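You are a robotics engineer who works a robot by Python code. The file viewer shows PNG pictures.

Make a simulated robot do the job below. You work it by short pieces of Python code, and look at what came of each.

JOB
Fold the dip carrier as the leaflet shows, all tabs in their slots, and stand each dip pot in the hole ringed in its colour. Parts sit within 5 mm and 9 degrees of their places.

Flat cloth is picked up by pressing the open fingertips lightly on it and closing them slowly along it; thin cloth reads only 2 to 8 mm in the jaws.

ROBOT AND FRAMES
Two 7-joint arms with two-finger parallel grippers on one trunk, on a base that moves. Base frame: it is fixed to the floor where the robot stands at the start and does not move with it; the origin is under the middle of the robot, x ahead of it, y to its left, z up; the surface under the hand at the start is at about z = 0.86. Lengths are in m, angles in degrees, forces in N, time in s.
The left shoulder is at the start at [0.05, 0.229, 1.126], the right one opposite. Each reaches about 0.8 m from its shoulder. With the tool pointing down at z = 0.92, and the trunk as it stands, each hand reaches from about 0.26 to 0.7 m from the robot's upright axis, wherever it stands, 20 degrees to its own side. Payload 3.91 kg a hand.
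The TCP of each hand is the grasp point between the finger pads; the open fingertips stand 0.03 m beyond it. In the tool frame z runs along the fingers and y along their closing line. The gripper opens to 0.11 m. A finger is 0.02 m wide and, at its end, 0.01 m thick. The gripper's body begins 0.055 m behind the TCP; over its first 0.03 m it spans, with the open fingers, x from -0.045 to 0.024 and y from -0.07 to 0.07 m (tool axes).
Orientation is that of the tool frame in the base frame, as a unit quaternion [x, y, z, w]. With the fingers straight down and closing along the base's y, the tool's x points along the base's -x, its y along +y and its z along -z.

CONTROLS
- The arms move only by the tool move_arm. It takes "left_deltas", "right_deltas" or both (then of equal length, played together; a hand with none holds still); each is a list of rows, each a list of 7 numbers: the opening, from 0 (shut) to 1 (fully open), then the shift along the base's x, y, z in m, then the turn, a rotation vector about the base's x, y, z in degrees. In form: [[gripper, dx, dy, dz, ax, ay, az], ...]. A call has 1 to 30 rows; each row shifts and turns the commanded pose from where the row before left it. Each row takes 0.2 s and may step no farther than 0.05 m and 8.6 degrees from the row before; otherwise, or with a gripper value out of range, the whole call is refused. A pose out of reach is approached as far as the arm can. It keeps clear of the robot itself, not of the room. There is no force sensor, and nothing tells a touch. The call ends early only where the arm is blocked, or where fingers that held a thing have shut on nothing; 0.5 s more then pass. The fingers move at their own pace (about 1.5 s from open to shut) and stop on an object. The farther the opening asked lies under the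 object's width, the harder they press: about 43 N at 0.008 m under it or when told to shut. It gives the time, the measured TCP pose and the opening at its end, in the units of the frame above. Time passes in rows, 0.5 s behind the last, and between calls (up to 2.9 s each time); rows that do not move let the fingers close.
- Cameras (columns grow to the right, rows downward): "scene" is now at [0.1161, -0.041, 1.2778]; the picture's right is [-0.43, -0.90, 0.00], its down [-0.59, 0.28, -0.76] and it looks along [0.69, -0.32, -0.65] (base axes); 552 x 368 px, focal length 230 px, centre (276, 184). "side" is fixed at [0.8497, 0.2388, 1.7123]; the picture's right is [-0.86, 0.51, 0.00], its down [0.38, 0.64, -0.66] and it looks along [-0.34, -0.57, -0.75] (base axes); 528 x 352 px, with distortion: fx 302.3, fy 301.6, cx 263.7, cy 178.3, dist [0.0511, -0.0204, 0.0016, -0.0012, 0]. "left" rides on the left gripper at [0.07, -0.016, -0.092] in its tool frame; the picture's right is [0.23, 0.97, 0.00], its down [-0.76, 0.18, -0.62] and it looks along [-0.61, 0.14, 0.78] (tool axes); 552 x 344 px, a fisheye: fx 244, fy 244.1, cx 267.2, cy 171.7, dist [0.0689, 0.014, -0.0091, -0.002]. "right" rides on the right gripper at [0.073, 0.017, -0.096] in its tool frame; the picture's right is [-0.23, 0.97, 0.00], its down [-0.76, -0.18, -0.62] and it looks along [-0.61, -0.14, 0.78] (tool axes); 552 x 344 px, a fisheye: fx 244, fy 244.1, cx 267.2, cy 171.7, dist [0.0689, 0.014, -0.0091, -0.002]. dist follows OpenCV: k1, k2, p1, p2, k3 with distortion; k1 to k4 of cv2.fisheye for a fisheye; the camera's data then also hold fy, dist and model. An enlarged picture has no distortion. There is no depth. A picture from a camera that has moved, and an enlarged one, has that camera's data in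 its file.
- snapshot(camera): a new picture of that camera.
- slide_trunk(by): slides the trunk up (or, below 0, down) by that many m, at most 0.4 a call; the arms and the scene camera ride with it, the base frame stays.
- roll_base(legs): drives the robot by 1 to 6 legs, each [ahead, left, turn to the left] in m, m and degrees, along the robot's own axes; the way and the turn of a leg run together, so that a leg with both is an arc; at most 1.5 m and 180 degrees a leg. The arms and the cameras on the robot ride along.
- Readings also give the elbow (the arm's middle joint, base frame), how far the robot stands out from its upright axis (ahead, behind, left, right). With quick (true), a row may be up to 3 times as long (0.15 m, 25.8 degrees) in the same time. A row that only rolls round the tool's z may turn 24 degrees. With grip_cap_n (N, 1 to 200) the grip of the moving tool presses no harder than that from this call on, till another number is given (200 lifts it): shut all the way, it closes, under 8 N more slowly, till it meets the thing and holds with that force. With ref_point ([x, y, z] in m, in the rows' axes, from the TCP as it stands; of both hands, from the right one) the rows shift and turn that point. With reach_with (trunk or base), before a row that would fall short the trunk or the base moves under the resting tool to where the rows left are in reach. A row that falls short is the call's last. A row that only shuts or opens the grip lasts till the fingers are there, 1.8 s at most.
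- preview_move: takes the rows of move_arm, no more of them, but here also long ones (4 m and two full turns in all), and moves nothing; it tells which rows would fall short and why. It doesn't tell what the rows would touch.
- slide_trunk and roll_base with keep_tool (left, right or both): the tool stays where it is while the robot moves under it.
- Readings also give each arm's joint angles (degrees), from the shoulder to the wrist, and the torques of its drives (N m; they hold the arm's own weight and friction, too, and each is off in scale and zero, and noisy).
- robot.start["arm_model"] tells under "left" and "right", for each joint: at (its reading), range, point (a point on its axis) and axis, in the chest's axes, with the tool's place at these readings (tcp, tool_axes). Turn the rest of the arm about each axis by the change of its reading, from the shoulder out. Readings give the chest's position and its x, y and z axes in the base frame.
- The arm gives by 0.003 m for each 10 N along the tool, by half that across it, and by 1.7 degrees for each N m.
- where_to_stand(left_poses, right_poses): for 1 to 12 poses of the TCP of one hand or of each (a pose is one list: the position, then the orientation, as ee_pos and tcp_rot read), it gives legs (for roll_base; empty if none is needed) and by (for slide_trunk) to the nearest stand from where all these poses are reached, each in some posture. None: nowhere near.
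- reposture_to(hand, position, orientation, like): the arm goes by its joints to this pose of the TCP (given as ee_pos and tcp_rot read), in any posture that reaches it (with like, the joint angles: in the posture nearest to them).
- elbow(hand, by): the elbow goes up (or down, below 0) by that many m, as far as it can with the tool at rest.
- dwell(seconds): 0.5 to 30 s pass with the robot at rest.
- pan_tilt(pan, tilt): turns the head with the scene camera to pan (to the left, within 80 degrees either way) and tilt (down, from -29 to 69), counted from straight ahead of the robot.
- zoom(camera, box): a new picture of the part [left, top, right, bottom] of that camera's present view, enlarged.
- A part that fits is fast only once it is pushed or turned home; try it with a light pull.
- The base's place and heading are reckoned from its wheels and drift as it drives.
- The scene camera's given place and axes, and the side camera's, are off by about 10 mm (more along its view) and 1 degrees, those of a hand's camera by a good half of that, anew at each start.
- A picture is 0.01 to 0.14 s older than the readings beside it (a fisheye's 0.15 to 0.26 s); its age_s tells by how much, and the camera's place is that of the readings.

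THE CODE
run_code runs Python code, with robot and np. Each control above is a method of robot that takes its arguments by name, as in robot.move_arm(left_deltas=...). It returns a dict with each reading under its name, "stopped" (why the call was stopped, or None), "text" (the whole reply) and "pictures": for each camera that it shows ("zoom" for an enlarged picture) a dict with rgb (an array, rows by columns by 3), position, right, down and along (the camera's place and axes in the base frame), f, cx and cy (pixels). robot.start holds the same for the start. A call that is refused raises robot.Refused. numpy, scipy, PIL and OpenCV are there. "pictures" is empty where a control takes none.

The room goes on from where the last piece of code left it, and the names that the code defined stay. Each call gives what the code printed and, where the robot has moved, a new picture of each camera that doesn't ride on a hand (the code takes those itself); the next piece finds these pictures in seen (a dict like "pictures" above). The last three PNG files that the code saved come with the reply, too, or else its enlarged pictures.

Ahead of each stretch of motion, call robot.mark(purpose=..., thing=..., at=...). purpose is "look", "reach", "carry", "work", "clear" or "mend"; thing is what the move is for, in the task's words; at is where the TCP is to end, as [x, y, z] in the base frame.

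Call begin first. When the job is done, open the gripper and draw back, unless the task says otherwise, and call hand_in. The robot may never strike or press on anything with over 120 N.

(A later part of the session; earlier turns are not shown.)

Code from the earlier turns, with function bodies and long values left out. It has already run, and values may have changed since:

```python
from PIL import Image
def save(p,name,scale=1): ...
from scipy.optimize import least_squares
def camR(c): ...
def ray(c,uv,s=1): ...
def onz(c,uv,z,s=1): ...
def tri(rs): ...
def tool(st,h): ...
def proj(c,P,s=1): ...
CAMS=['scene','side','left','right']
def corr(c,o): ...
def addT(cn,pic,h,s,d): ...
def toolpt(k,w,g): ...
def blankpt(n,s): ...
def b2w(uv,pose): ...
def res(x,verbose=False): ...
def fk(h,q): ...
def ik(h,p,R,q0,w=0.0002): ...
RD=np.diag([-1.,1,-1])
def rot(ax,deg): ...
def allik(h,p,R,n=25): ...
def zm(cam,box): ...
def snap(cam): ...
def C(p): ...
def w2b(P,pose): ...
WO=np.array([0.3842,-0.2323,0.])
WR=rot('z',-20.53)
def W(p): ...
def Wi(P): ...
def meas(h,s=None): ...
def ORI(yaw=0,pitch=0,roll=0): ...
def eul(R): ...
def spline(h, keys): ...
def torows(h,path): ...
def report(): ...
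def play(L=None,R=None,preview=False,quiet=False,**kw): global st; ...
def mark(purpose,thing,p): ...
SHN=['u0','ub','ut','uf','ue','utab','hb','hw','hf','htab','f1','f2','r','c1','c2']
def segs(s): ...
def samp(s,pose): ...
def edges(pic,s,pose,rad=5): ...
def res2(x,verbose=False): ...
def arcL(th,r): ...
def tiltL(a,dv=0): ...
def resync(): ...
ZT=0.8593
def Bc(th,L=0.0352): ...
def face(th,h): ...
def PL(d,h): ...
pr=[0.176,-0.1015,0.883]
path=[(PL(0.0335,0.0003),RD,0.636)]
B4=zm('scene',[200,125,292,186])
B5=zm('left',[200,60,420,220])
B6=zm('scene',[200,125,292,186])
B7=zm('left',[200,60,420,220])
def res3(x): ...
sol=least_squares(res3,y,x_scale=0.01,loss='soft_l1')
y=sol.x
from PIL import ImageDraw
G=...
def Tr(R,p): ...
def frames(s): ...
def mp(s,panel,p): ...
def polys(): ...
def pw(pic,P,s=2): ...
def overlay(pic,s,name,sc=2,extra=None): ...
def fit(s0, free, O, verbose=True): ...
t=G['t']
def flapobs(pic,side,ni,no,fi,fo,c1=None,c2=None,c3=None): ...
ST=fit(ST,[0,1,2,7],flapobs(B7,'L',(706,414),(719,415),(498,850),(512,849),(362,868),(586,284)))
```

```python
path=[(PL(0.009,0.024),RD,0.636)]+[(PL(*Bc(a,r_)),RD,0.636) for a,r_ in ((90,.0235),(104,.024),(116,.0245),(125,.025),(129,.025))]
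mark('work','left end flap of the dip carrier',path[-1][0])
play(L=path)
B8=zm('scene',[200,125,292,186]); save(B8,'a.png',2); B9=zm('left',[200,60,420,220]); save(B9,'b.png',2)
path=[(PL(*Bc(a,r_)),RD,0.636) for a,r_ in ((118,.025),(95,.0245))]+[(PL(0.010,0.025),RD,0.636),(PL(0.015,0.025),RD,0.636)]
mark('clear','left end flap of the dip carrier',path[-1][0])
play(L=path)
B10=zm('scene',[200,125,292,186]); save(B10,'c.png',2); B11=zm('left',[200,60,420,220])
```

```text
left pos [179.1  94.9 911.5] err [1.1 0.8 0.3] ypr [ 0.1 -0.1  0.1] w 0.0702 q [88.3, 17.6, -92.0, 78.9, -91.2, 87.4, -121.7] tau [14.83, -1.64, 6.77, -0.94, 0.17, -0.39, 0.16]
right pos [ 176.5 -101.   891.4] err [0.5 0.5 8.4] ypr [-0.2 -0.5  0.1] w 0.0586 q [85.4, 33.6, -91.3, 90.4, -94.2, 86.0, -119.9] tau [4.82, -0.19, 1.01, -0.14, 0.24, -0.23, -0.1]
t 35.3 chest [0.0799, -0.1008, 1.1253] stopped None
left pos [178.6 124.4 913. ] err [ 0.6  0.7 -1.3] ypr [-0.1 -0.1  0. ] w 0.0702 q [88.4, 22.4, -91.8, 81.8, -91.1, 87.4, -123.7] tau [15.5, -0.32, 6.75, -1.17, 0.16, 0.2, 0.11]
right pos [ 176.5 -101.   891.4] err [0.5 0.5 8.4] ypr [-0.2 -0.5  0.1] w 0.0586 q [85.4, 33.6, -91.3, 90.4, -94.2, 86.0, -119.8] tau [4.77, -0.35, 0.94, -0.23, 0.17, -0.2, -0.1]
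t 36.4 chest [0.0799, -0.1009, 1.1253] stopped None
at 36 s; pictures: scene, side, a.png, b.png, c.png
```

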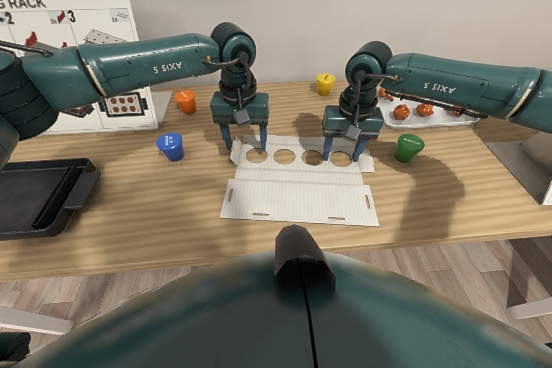

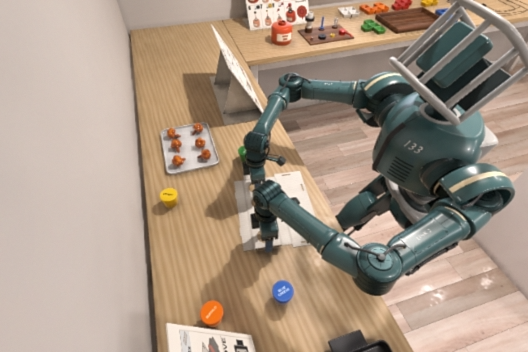

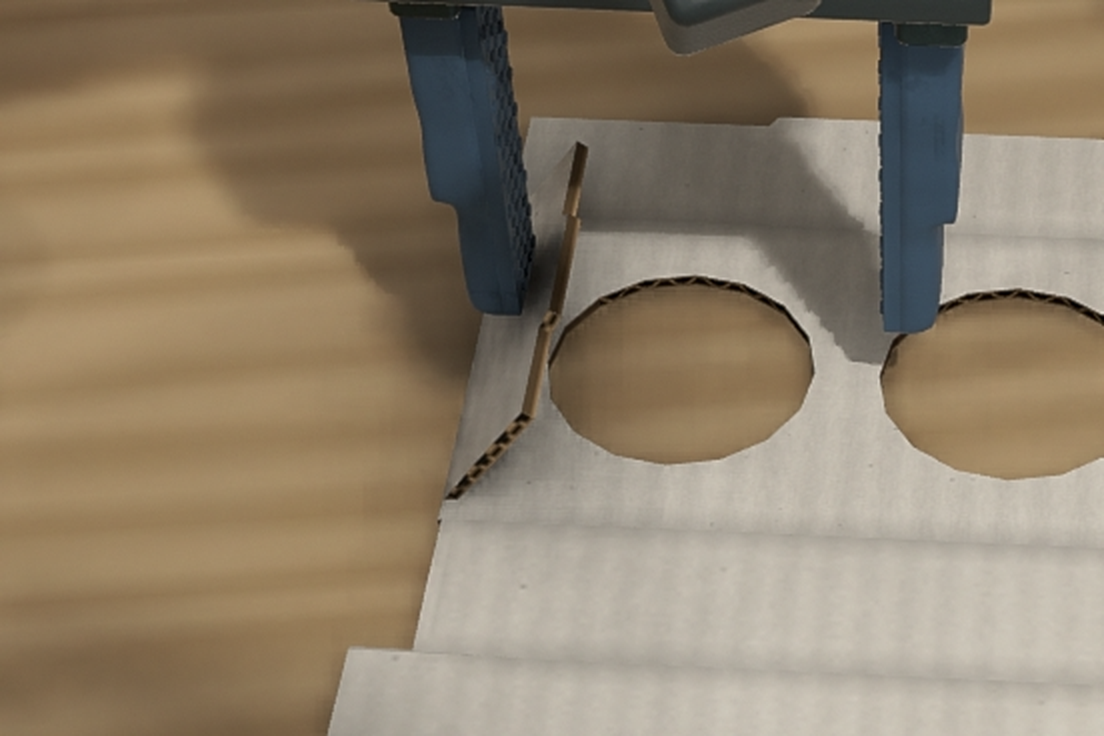

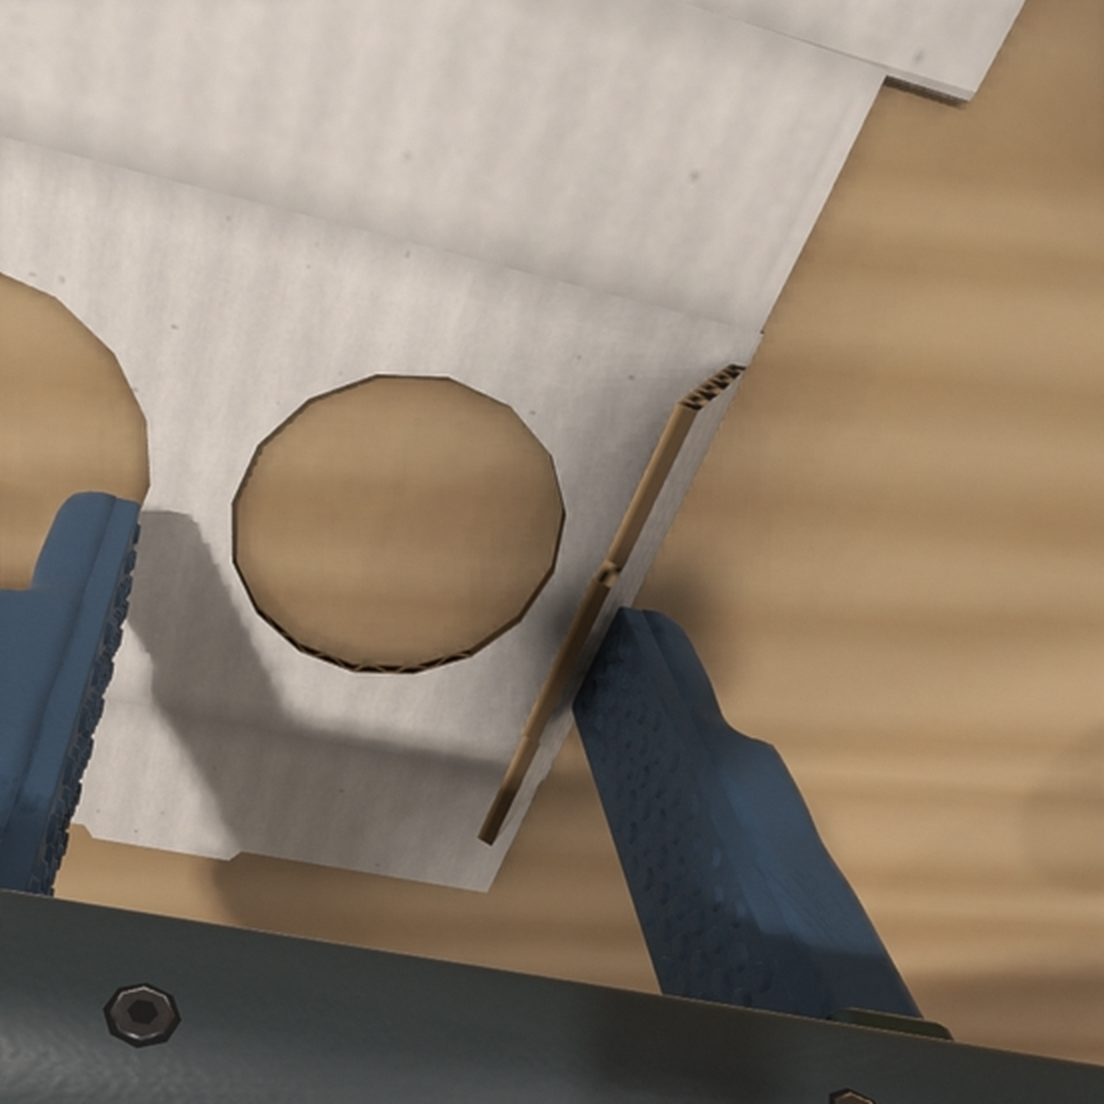

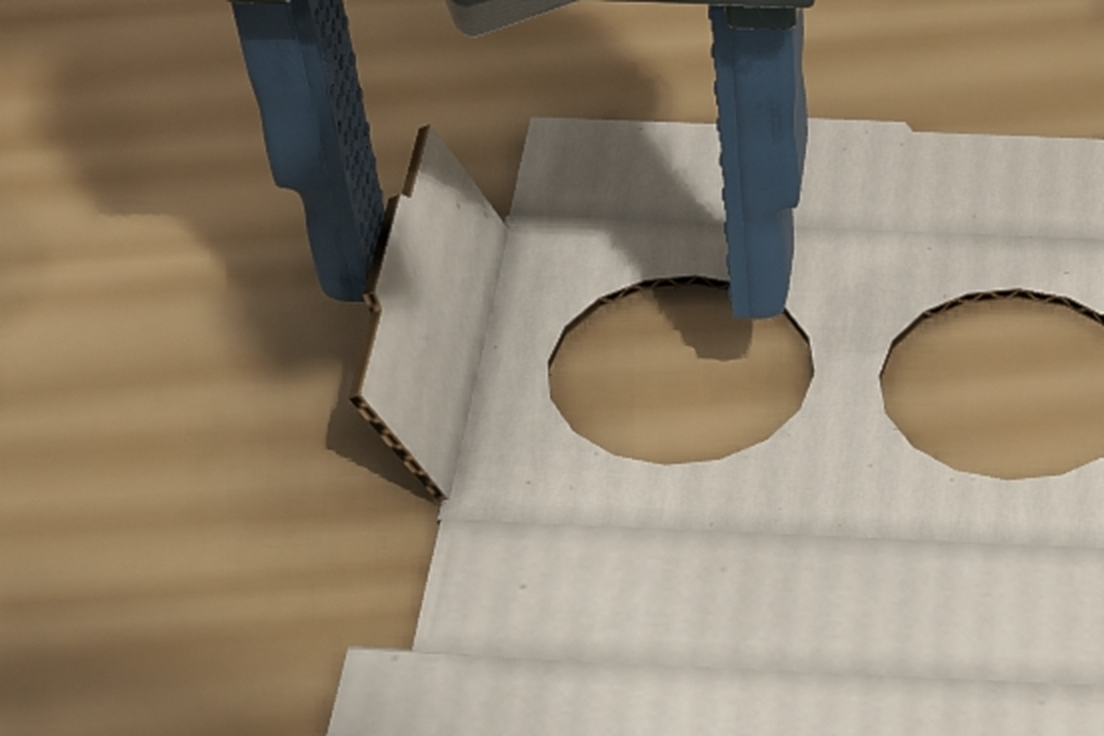

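```python
fit(ST,[0,1,7],flapobs(B8,'L',(533,420),(524,413),(589,147),(579,141),(531,118),(440,519),(349,647)))
fit(ST,[0,1,2,7],flapobs(B9,'L',(680,402),(697,410),(478,838),(492,845),(487,892),(764,332)))
path=[(PL(d_,h_),RD,0.636) for d_,h_ in ((.021,.022),(.028,.016),(.034,.009),(.038,.004),(.039,.003))]
mark('clear','left end flap of the dip carrier',path[-1][0])
play(L=path)
B12=zm('scene',[200,125,292,186]); save(B12,'a.png',2)
```

```text
state [ -1.5  -0.3 859.1] [ -0.    0.    0.    0.  126.1   0.    0.    0. ] res [ 2.  1. -3.  0.  1.  1. -1. -0.  1. -2. -1. -0.  0.  0.]
state [ -1.1  -1.6 857. ] [ -0.    0.    0.    0.  121.6   0.    0.    0. ] res [-2. -1.  3.  0. -1. -1.  1.  1. -0.  0. -0.  1.]
left pos [178.9 150.2 890.6] err [ 0.9  2.5 -1.7] ypr [-0.1 -0.1  0. ] w 0.0702 q [86.3, 25.9, -92.9, 83.1, -92.7, 85.2, -125.7] tau [14.85, -0.42, 6.49, -0.93, 0.04, 0.11, 0.16]
right pos [ 176.5 -101.   891.4] err [0.5 0.5 8.4] ypr [-0.2 -0.5  0.1] w 0.0586 q [85.4, 33.6, -91.3, 90.4, -94.2, 86.0, -119.8] tau [4.82, -0.55, 0.86, -0.29, 0.17, -0.18, -0.11]
t 37.7 chest [0.0799, -0.1009, 1.1254] stopped None
at 38 s; pictures: scene, side, a.png
```

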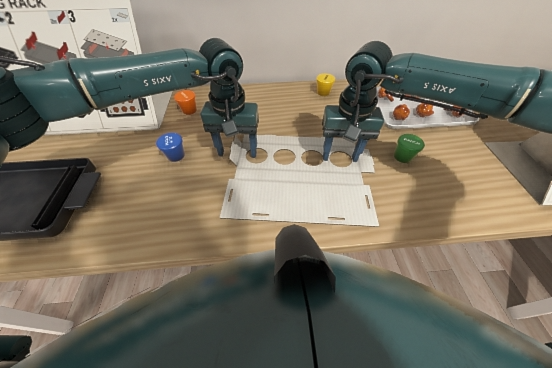

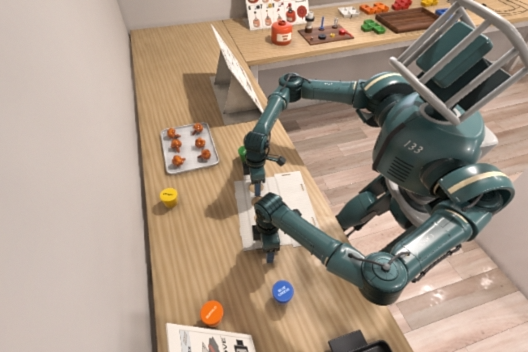

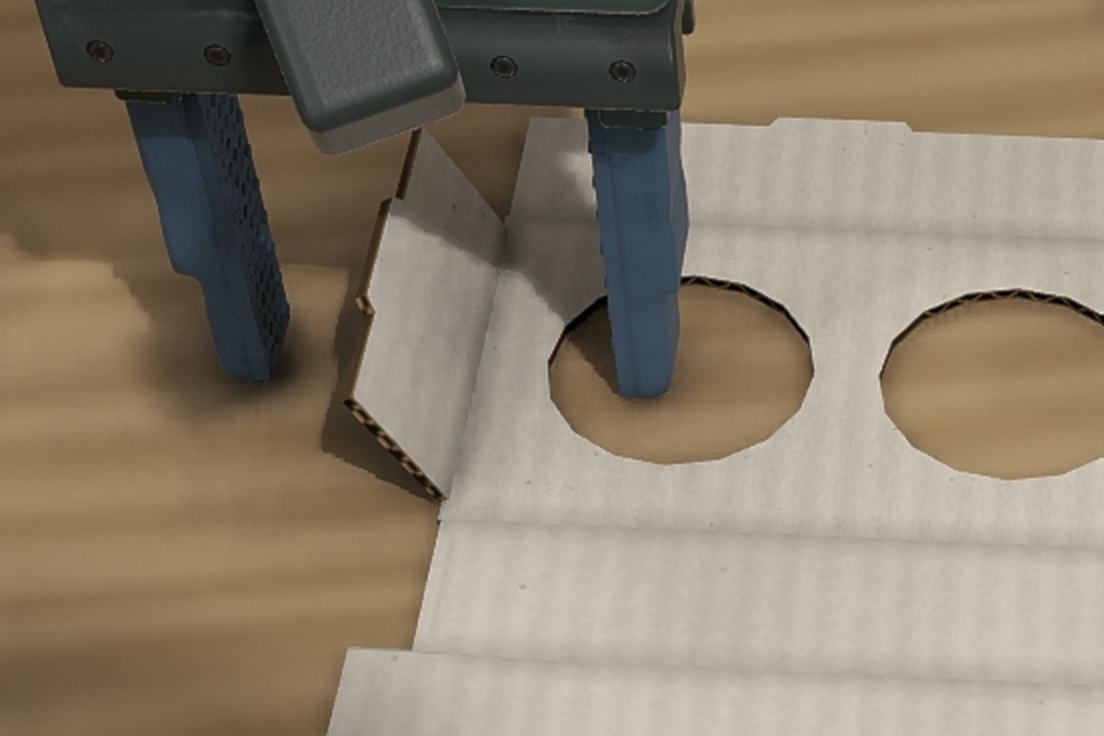

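```python
fit(ST,[0,1,7],flapobs(B12,'L',(354,398),(344,403),(422,128),(412,132),(530,118),(440,519),(348,647)))
path=[(PL(0.030,0.014),RD,0.636),(PL(0.019,0.022),RD,0.636),(PL(0.009,0.024),RD,0.636)]+[(PL(*Bc(a,r_)),RD,0.636) for a,r_ in ((95,.0235),(115,.0245),(132,.0255),(144,.026),(150,.026))]
mark('work','left end flap of the dip carrier',path[-1][0])
play(L=path)
B13=zm('scene',[200,125,292,186]); save(B13,'a.png',2)
```

```text
state [ -1.7  -0.3 859.1] [-0.   0.   0.   0.  61.9  0.   0.   0. ] res [-0.  1. -3.  0.  2. -1.  1. -0.  2. -1. -1.  1.  0.  1.]
left pos [178.9  88.  906.2] err [0.9 1.1 1.1] ypr [ 0.1 -0.1  0. ] w 0.0701 q [87.4, 16.5, -92.0, 78.1, -91.9, 87.0, -121.3] tau [14.54, -1.42, 6.3, -0.92, 0.1, -0.21, 0.15]
right pos [ 176.5 -101.   891.4] err [0.5 0.5 8.4] ypr [-0.2 -0.5  0.1] w 0.0586 q [85.4, 33.6, -91.3, 90.4, -94.2, 85.9, -119.9] tau [4.84, -0.77, 0.92, -0.25, 0.19, -0.14, -0.08]
t 39.7 chest [0.0798, -0.1008, 1.1254] stopped None
at 40 s; pictures: scene, side, a.png
```

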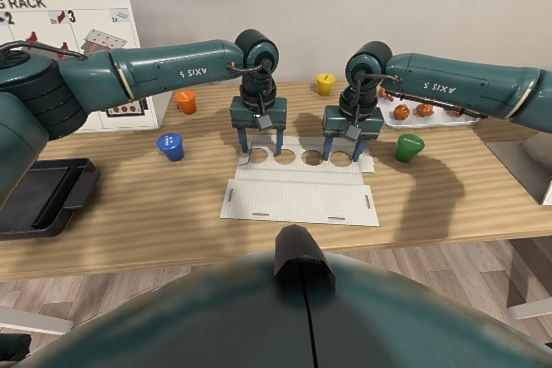

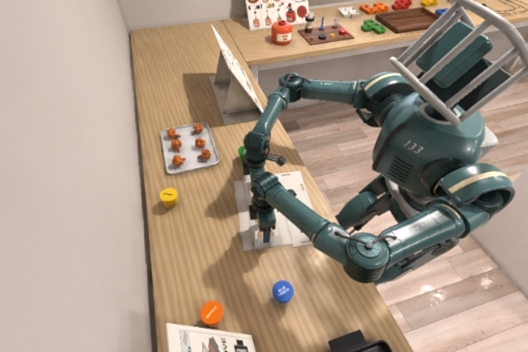

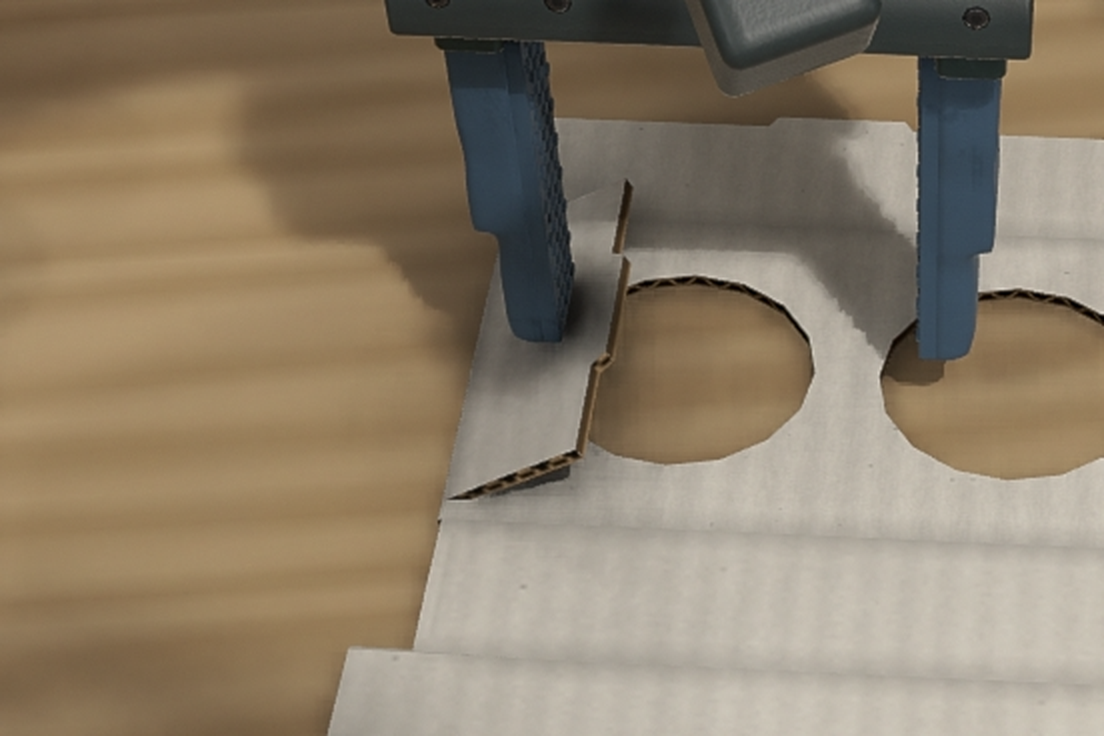

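```python
fit(ST,[0,1,7],flapobs(B13,'L',(583,459),(576,449),(633,187),(626,178),None,(440,519),(348,647)))
path=[(PL(*Bc(a,r_)),RD,0.636) for a,r_ in ((160,.026),(170,.026))]
mark('work','left end flap of the dip carrier',path[-1][0])
play(L=path)
B14=zm('scene',[200,125,292,186]); save(B14,'a.png',2)
path=[(PL(*Bc(a,r_)),RD,0.636) for a,r_ in ((155,.026),(128,.0255),(98,.0245))]+[(PL(0.011,0.025),RD,0.636),(PL(0.020,0.025),RD,0.636)]
mark('clear','left end flap of the dip carrier',path[-1][0])
play(L=path)
B15=zm('scene',[200,125,292,186]); save(B15,'b.png',2)
```

```text
state [ -1.5  -0.3 859.1] [ -0.    0.    0.    0.  149.8   0.    0.    0. ] res [ 1.  0. -1.  1.  1.  0. -0. -1. -1. -0.  1. -0.]
left pos [178.5  84.5 897.5] err [0.5 1.1 0.7] ypr [-0.1 -0.1  0. ] w 0.0698 q [86.7, 15.9, -92.4, 77.8, -92.5, 86.2, -121.1] tau [14.06, -1.15, 6.1, -0.49, 0.32, 0.03, 0.19]
right pos [ 176.5 -101.   891.4] err [0.5 0.5 8.4] ypr [-0.2 -0.5  0.1] w 0.0586 q [85.4, 33.6, -91.3, 90.4, -94.2, 86.0, -119.9] tau [4.94, -0.64, 0.88, -0.36, 0.15, -0.15, -0.09]
t 40.4 chest [0.08, -0.1009, 1.1254] stopped None
left pos [176.8 128.8 913.2] err [-1.2  0.1 -1.1] ypr [-0.1 -0.1 -0.1] w 0.0697 q [88.2, 23.2, -91.4, 82.4, -91.4, 87.6, -123.8] tau [15.05, 0.02, 6.47, -1.03, 0.07, 0.16, 0.1]
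right pos [ 176.5 -101.   891.4] err [0.5 0.5 8.4] ypr [-0.2 -0.5  0.1] w 0.0586 q [85.4, 33.6, -91.3, 90.4, -94.2, 86.0, -119.9] tau [4.99, -0.63, 0.86, -0.21, 0.17, -0.08, -0.07]
t 41.9 chest [0.0799, -0.101, 1.1254] stopped None
at 42 s; pictures: scene, side, a.png, b.png
```

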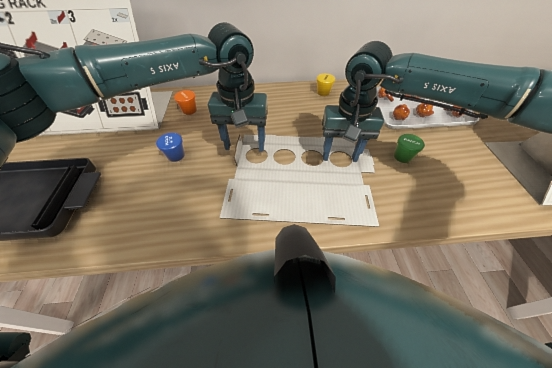

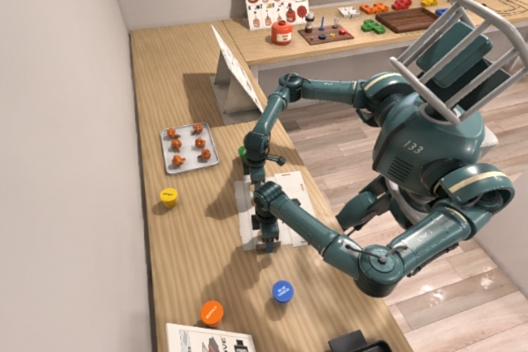

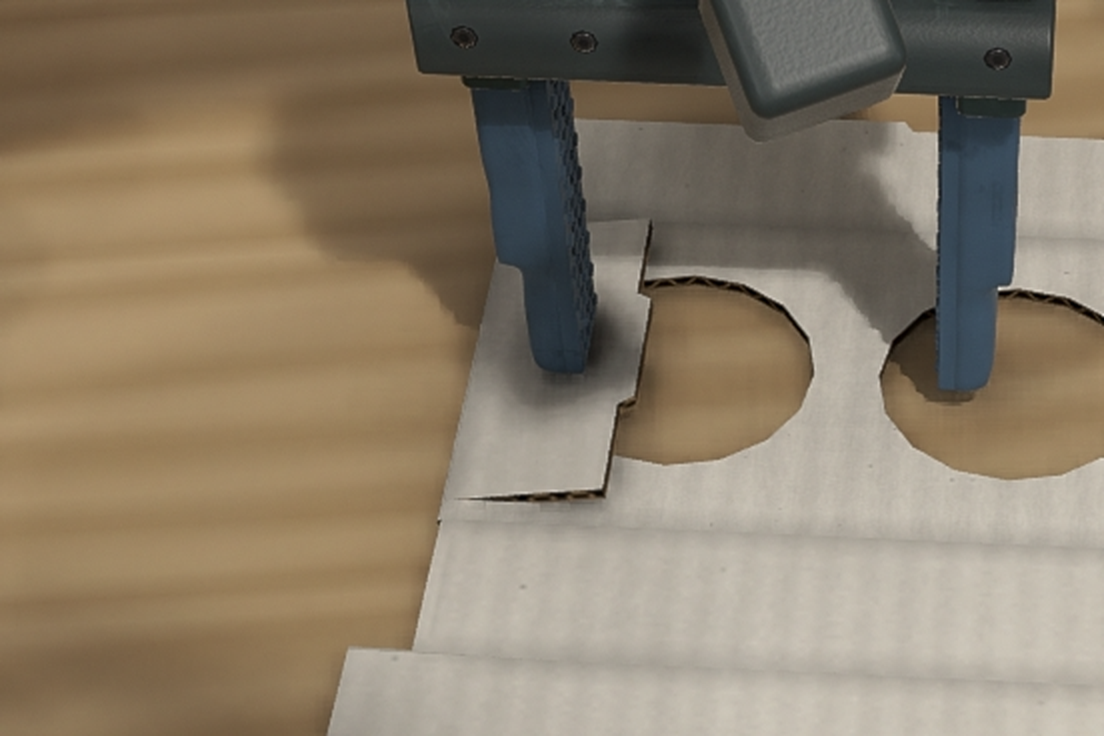

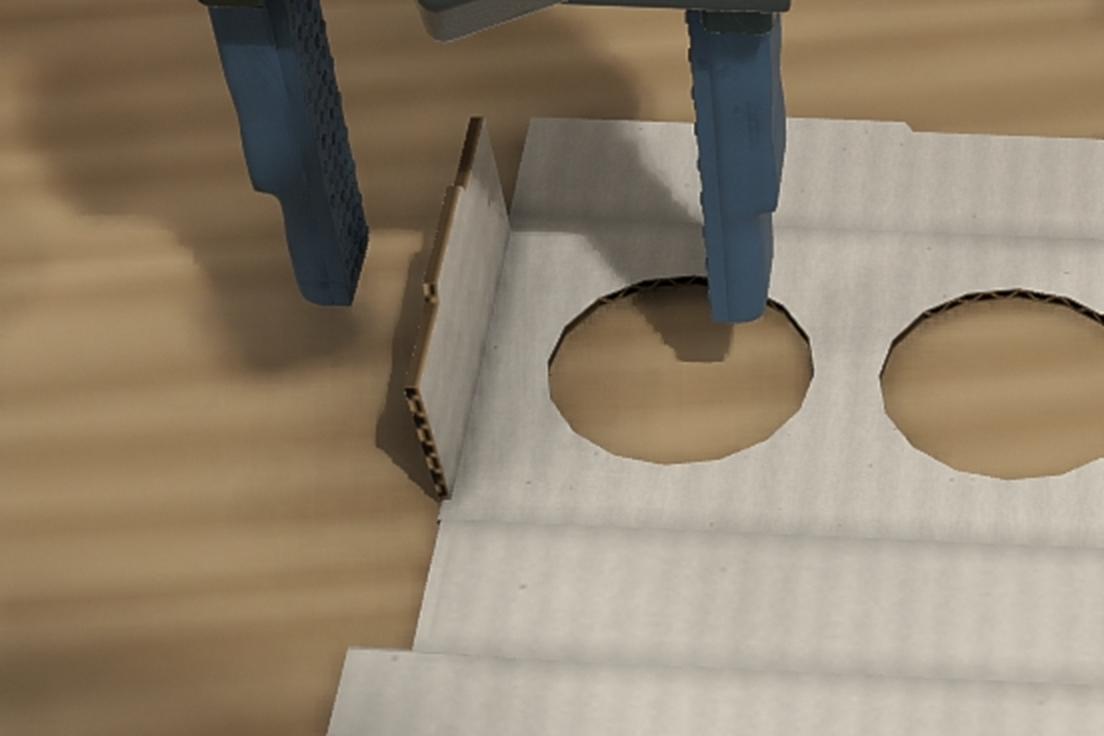

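```python
fit(ST,[0,1,7],flapobs(B14,'L',(607,499),(603,489),(653,227),(650,219),None,(440,519),(348,647)))
fit(ST,[0,1,7],flapobs(B15,'L',(417,389),(404,390),(483,117),(471,118),(530,118),(440,519),(348,647)))
path=[(PL(0.010,0.0245),RD,0.636)]+[(PL(*Bc(a,r_)),RD,0.636) for a,r_ in ((98,.024),(122,.0245),(145,.025),(164,.025),(176,.0245))]+[(PL(-0.024,0.0015),RD,0.636),(PL(-0.024,0.0005),RD,0.636)]
mark('work','left end flap of the dip carrier',path[-1][0])
play(L=path)
B16=zm('scene',[200,125,292,186]); save(B16,'a.png',2)
```

```text
state [ -1.4  -0.3 859.1] [ -0.    0.    0.    0.  170.7   0.    0.    0. ] res [-1.  1. -1.  0.  1.  1.  1. -2. -1. -0.  1.  0.]
state [ -1.6  -0.3 859.1] [-0.   0.   0.   0.  85.6  0.   0.   0. ] res [ 1.  1. -1. -0.  1.  0. -1. -1.  1. -1. -1.  0.  0.  1.]
left pos [179.3  86.  895.5] err [1.3 1.3 5.7] ypr [ 0.  -0.4  0.4] w 0.0698 q [86.5, 16.0, -92.4, 77.8, -93.0, 86.2, -120.9] tau [9.6, -1.4, 2.86, -0.98, 0.37, -0.33, 0.18]
right pos [ 176.5 -100.9  891.4] err [0.5 0.6 8.4] ypr [-0.2 -0.6  0.1] w 0.0586 q [85.3, 33.5, -91.3, 90.3, -94.3, 85.9, -119.9] tau [4.61, -0.34, 0.93, -0.06, 0.37, -0.02, -0.09]
t 43.7 chest [0.0794, -0.1008, 1.1255] stopped None
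at 44 s; pictures: scene, side, a.png
```

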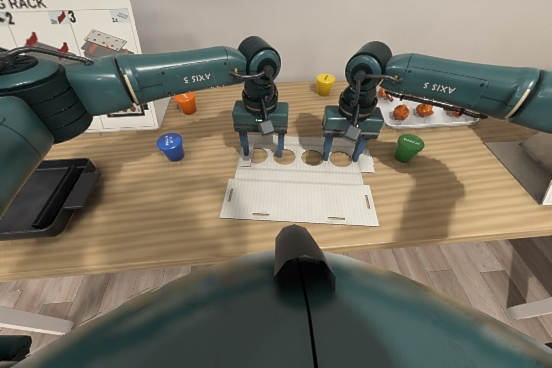

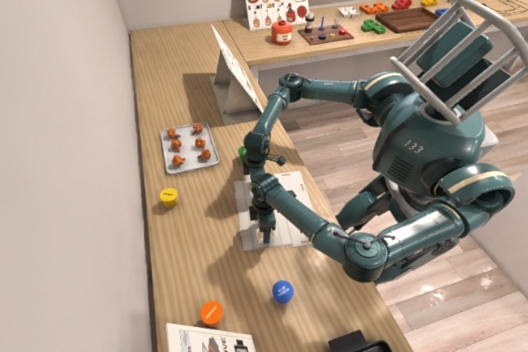

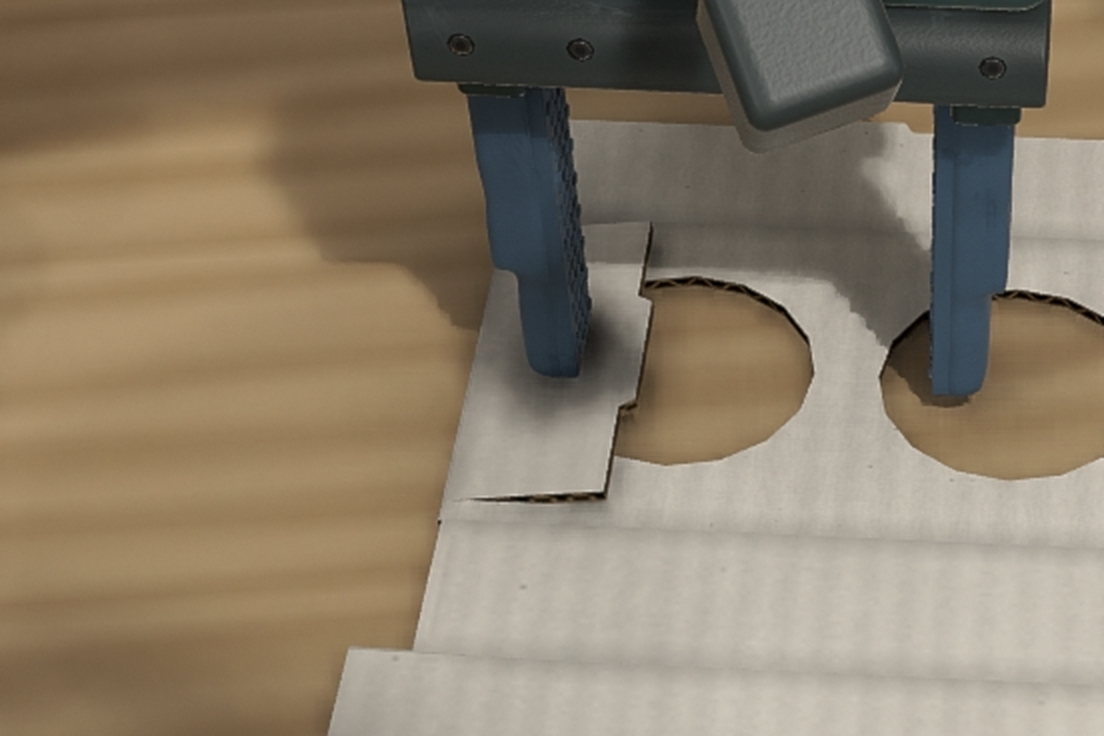

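```python
ZT=0.859
pf=np.array([0.227,0.102,ZT+0.03-0.0005])
mark('reach','front wall of the dip carrier',pf)
path=spline('left',[(3,PL(-0.013,0.024),None,None),(2,PL(-0.005,0.046),ORI(yaw=4),None),(9,pf+[0,0,0.03],ORI(yaw=88),0.6),(4,pf,ORI(yaw=90),None)])
play(L=path,preview=True)
play(L=path)
B17=zm('scene',[200,125,292,186]); save(B17,'a.png',2); B18=zm('left',[160,20,400,220]); save(B18,'b.png',2)
```

```text
every row is in reach
Traceback (most recent call last):
  File "code31", line 6, in <module>
    play(L=path)
    ~~~~^^^^^^^^
  File "code15", line 36, in play
    st=robot.move_arm(**{h+'_deltas':torows(h,P[h][i:i+30]) for h in P},**kw)
Refused: row 7 steps farther than a row can; nothing moved
at 44 s; pictures: scene, side
```

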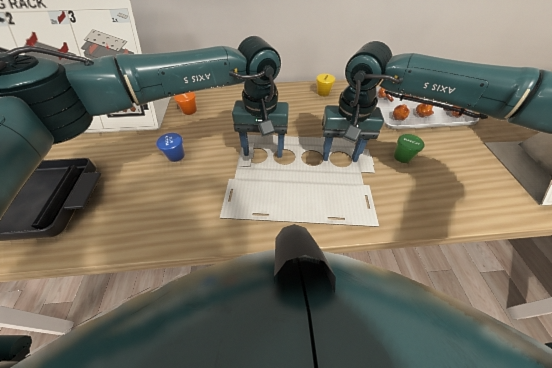

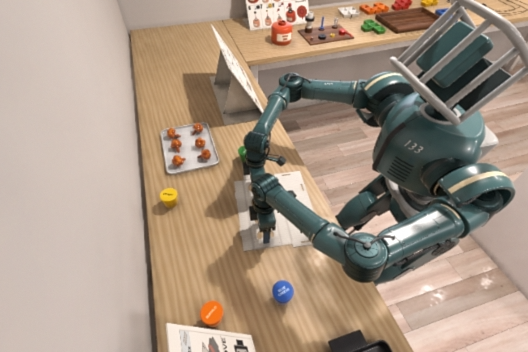

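```python
def maxstep(h,path):
    r=np.array(torows(h,path)); return np.linalg.norm(r[:,1:4],axis=1)/0.048,np.linalg.norm(r[:,4:],axis=1)/8.4
_spline=spline
def spline(h,keys):
    keys=[list(k) for k in keys]
    while True:
        path=_spline(h,keys); m=np.maximum(*maxstep(h,path))
        if m.max()<=1: return path
        keys[int(np.searchsorted(np.cumsum([k[0] for k in keys]),m.argmax()+1))][0]+=1
path=spline('left',[(3,PL(-0.013,0.024),None,None),(2,PL(-0.005,0.046),ORI(yaw=6),None),(9,pf+[0,0,0.03],ORI(yaw=84),0.6),(4,pf,ORI(yaw=90),None)])
play(L=path)
B17=zm('scene',[200,125,292,186]); save(B17,'a.png',2); B18=zm('left',[160,20,400,220]); save(B18,'b.png',2)
```

```text
left pos [226.4 102.8 890.5] err [-0.6  0.8  2. ] ypr [89.9 -0.1 -0.1] w 0.0657 q [86.1, 12.4, -92.6, 63.0, -91.8, 85.3, -42.2] tau [14.84, -0.88, 4.96, -1.4, 0.0, 0.16, 0.14]
right pos [ 176.5 -100.9  891.4] err [0.5 0.6 8.4] ypr [-0.2 -0.5  0.1] w 0.0586 q [85.3, 33.5, -91.3, 90.3, -94.3, 85.9, -119.9] tau [4.94, -0.29, 0.96, -0.04, 0.26, -0.09, -0.08]
t 48.3 chest [0.0805, -0.1013, 1.1254] stopped None
at 48 s; pictures: scene, side, a.png, b.png
```

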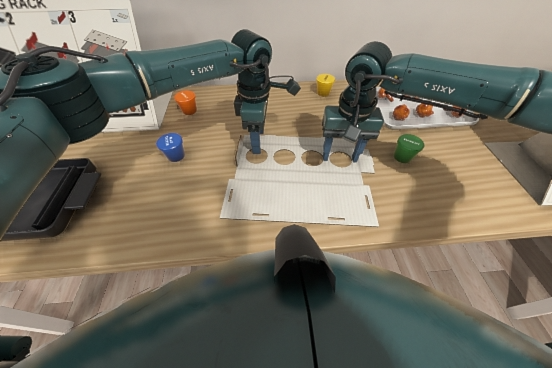

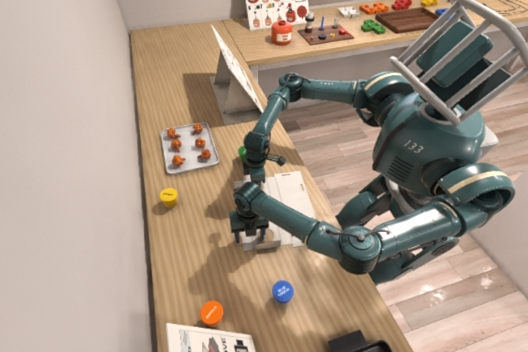

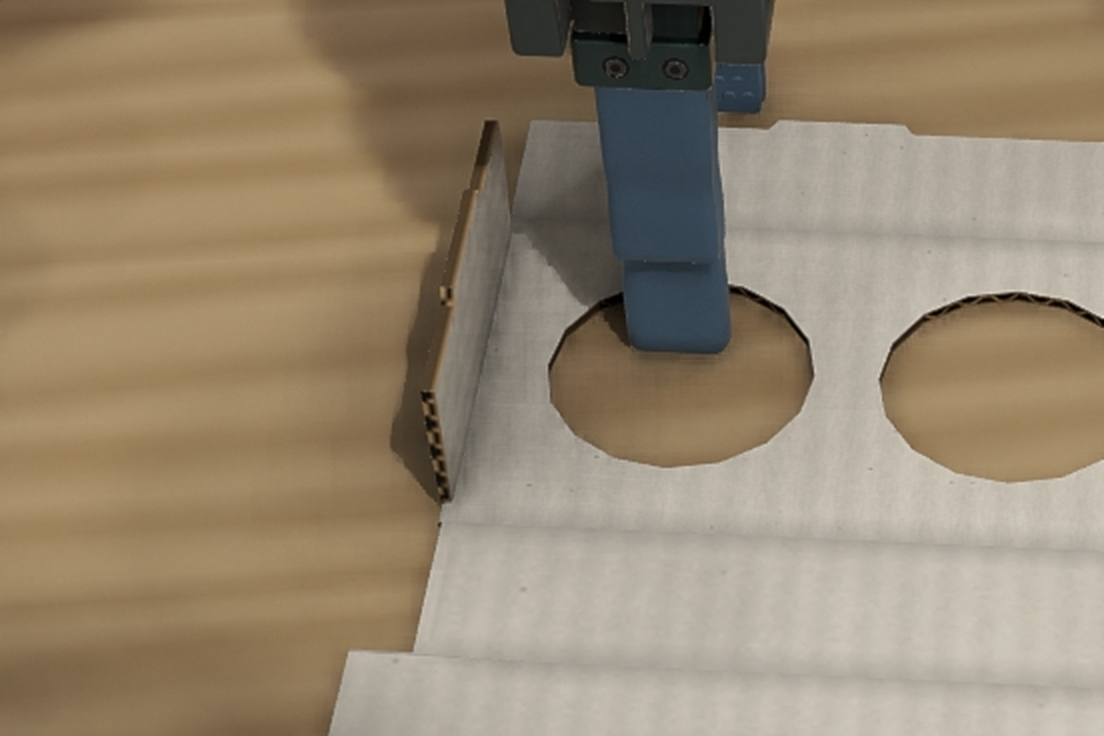

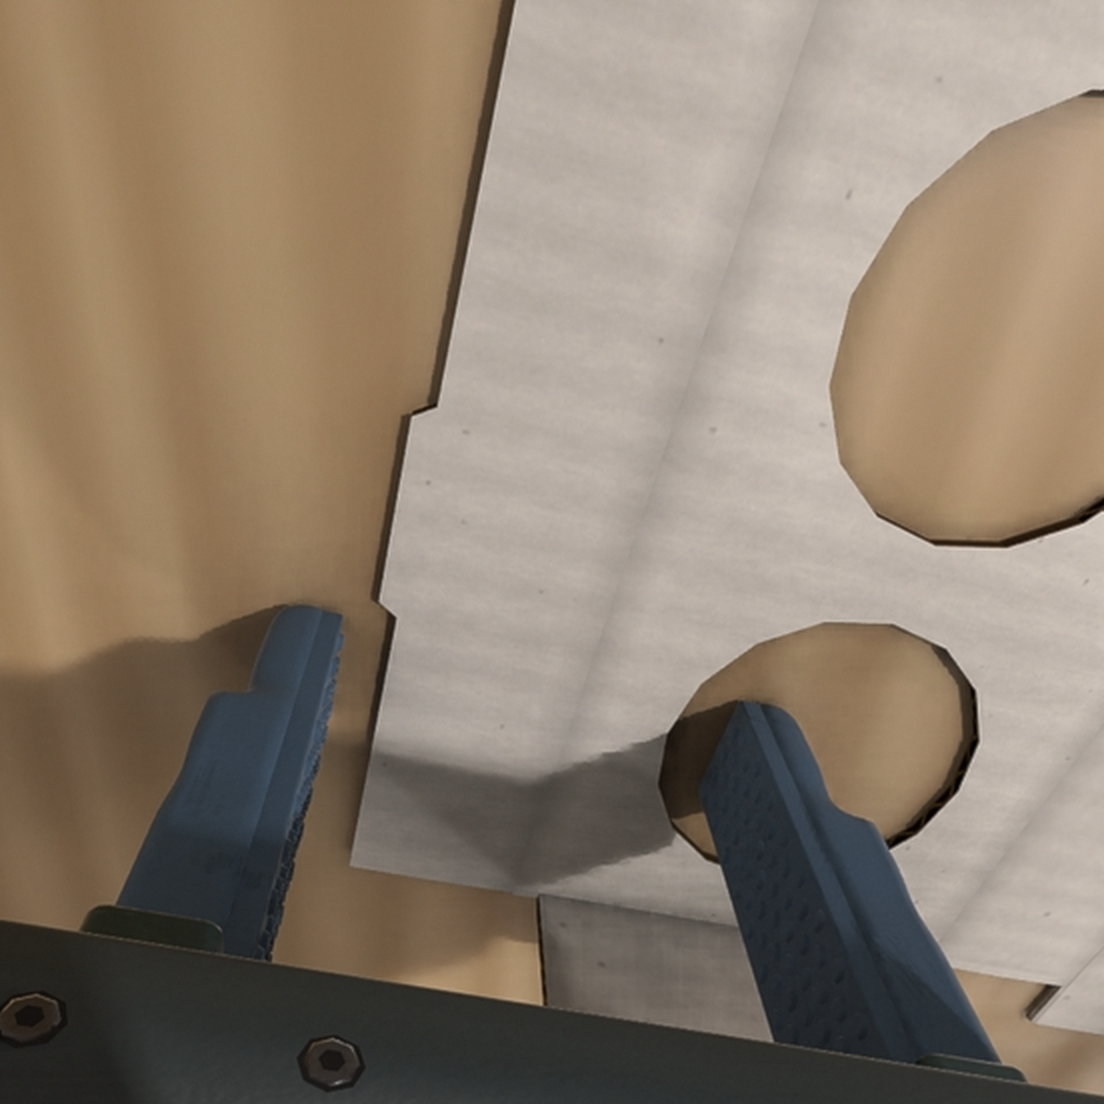

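```python
fit(ST,[0,1,7],flapobs(B17,'L',(434,391),(421,391),(498,121),(485,121),(531,121),(440,521),(349,650)))
ST=fit(ST,[0,1,2],[(B18,'front',(G['ue'],G['hw'],t),(354,866)),(B18,'front',(G['ue'],.091,t),(396,618)),(B18,'front',(G['ue'],.059,t),(438,406)),(B18,'base',(.1,.156,t),(1034,1020))])
piv=np.array([0.1925,0.102,ZT-0.0005]); p0=pf.copy()
path=[(pf,ORI(yaw=90),0.39)]+[(piv+rot('y',-a)@(p0-piv),ORI(yaw=90,pitch=-a),0.39) for a in (1,3,6,9,11.5,13)]
mark('work','front wall of the dip carrier',path[-1][0])
play(L=path[:1],grip_cap_n=18)
play(L=path[1:])
B19=zm('scene',[200,125,292,186]); save(B19,'a.png',2); B20=zm('left',[160,20,400,220]); save(B20,'b.png',2)
```

```text
state [ -1.4  -0.2 859.1] [-0.   0.   0.   0.  90.9  0.   0.   0. ] res [ 1.  2. -2.  1.  1. -0. -0. -1.  1. -2. -1.  0.  0. -1.]
state [ -1.4   1.5 858.5] [-0.   0.   0.   0.  64.3  0.   0.   0. ] res [-5. -2.  3. -3.  3. -0. -4.  6.]
left pos [226.6 102.9 890.5] err [-0.4  0.9  2. ] ypr [90.3  0.  -0. ] w 0.0501 q [86.1, 12.3, -92.6, 62.9, -91.7, 85.3, -42.0] tau [14.54, -0.59, 4.95, -1.41, -0.03, 0.18, 0.09]
right pos [ 176.5 -100.9  891.4] err [0.5 0.6 8.4] ypr [-0.2 -0.5  0.1] w 0.0586 q [85.3, 33.5, -91.3, 90.3, -94.3, 85.9, -119.9] tau [4.89, -0.4, 0.86, -0.24, 0.23, -0.05, -0.08]
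t 49.7 chest [0.0805, -0.1013, 1.1253] stopped None
['stopped in row 6 (left hand): the held thing left the tool; the commanded pose is now the measured one']
left pos [217.9 102.1 896.3] err [-1.4  0.1  0.8] ypr [ 90.1 -12.3   0. ] w 0.0429 q [87.7, 18.9, -94.8, 80.0, -102.0, 77.8, -30.0] tau [14.57, -0.32, 6.15, -1.66, -0.54, -0.28, 0.19]
right pos [ 177.3 -100.7  891.6] err [1.3 0.8 8.6] ypr [-0.2 -0.6 -0. ] w 0.0586 q [85.4, 33.5, -91.3, 90.4, -94.3, 85.9, -119.7] tau [11.19, 0.02, 5.7, -0.12, 0.11, 0.04, -0.05]
t 51.6 chest [0.0814, -0.1012, 1.1247] stopped stopped in row 6 (left hand): the held thing left the tool; the commanded pose is now the measured one
Traceback (most recent call last):
  File "code33", line 7, in <module>
    play(L=path[1:])
    ~~~~^^^^^^^^^^^^
  File "code15", line 41, in play
    report(); raise RuntimeError('stopped: '+str(st['stopped']))
              ^^^^^^^^^^^^^^^^^^^^^^^^^^^^^^^^^^^^^^^^^^^^^^^^^^
RuntimeError: stopped: stopped in row 6 (left hand): the held thing left the tool; the commanded pose is now the measured one
at 52 s; pictures: scene, side
```

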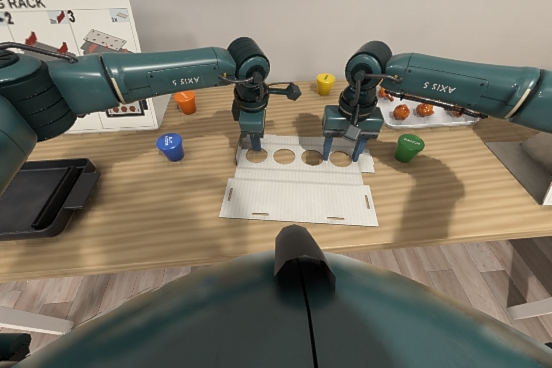

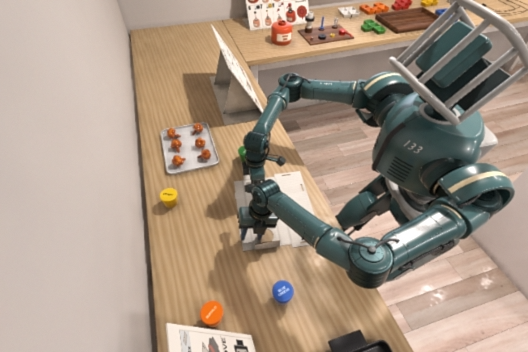

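```python
resync()
B19=zm('scene',[200,125,292,186]); save(B19,'a.png',2); B20=zm('left',[160,20,400,220]); save(B20,'b.png',2); B21=zm('side',[215,215,305,275]); save(B21,'c.png',2)
```

```text
at 52 s; pictures: a.png, b.png, c.png
```

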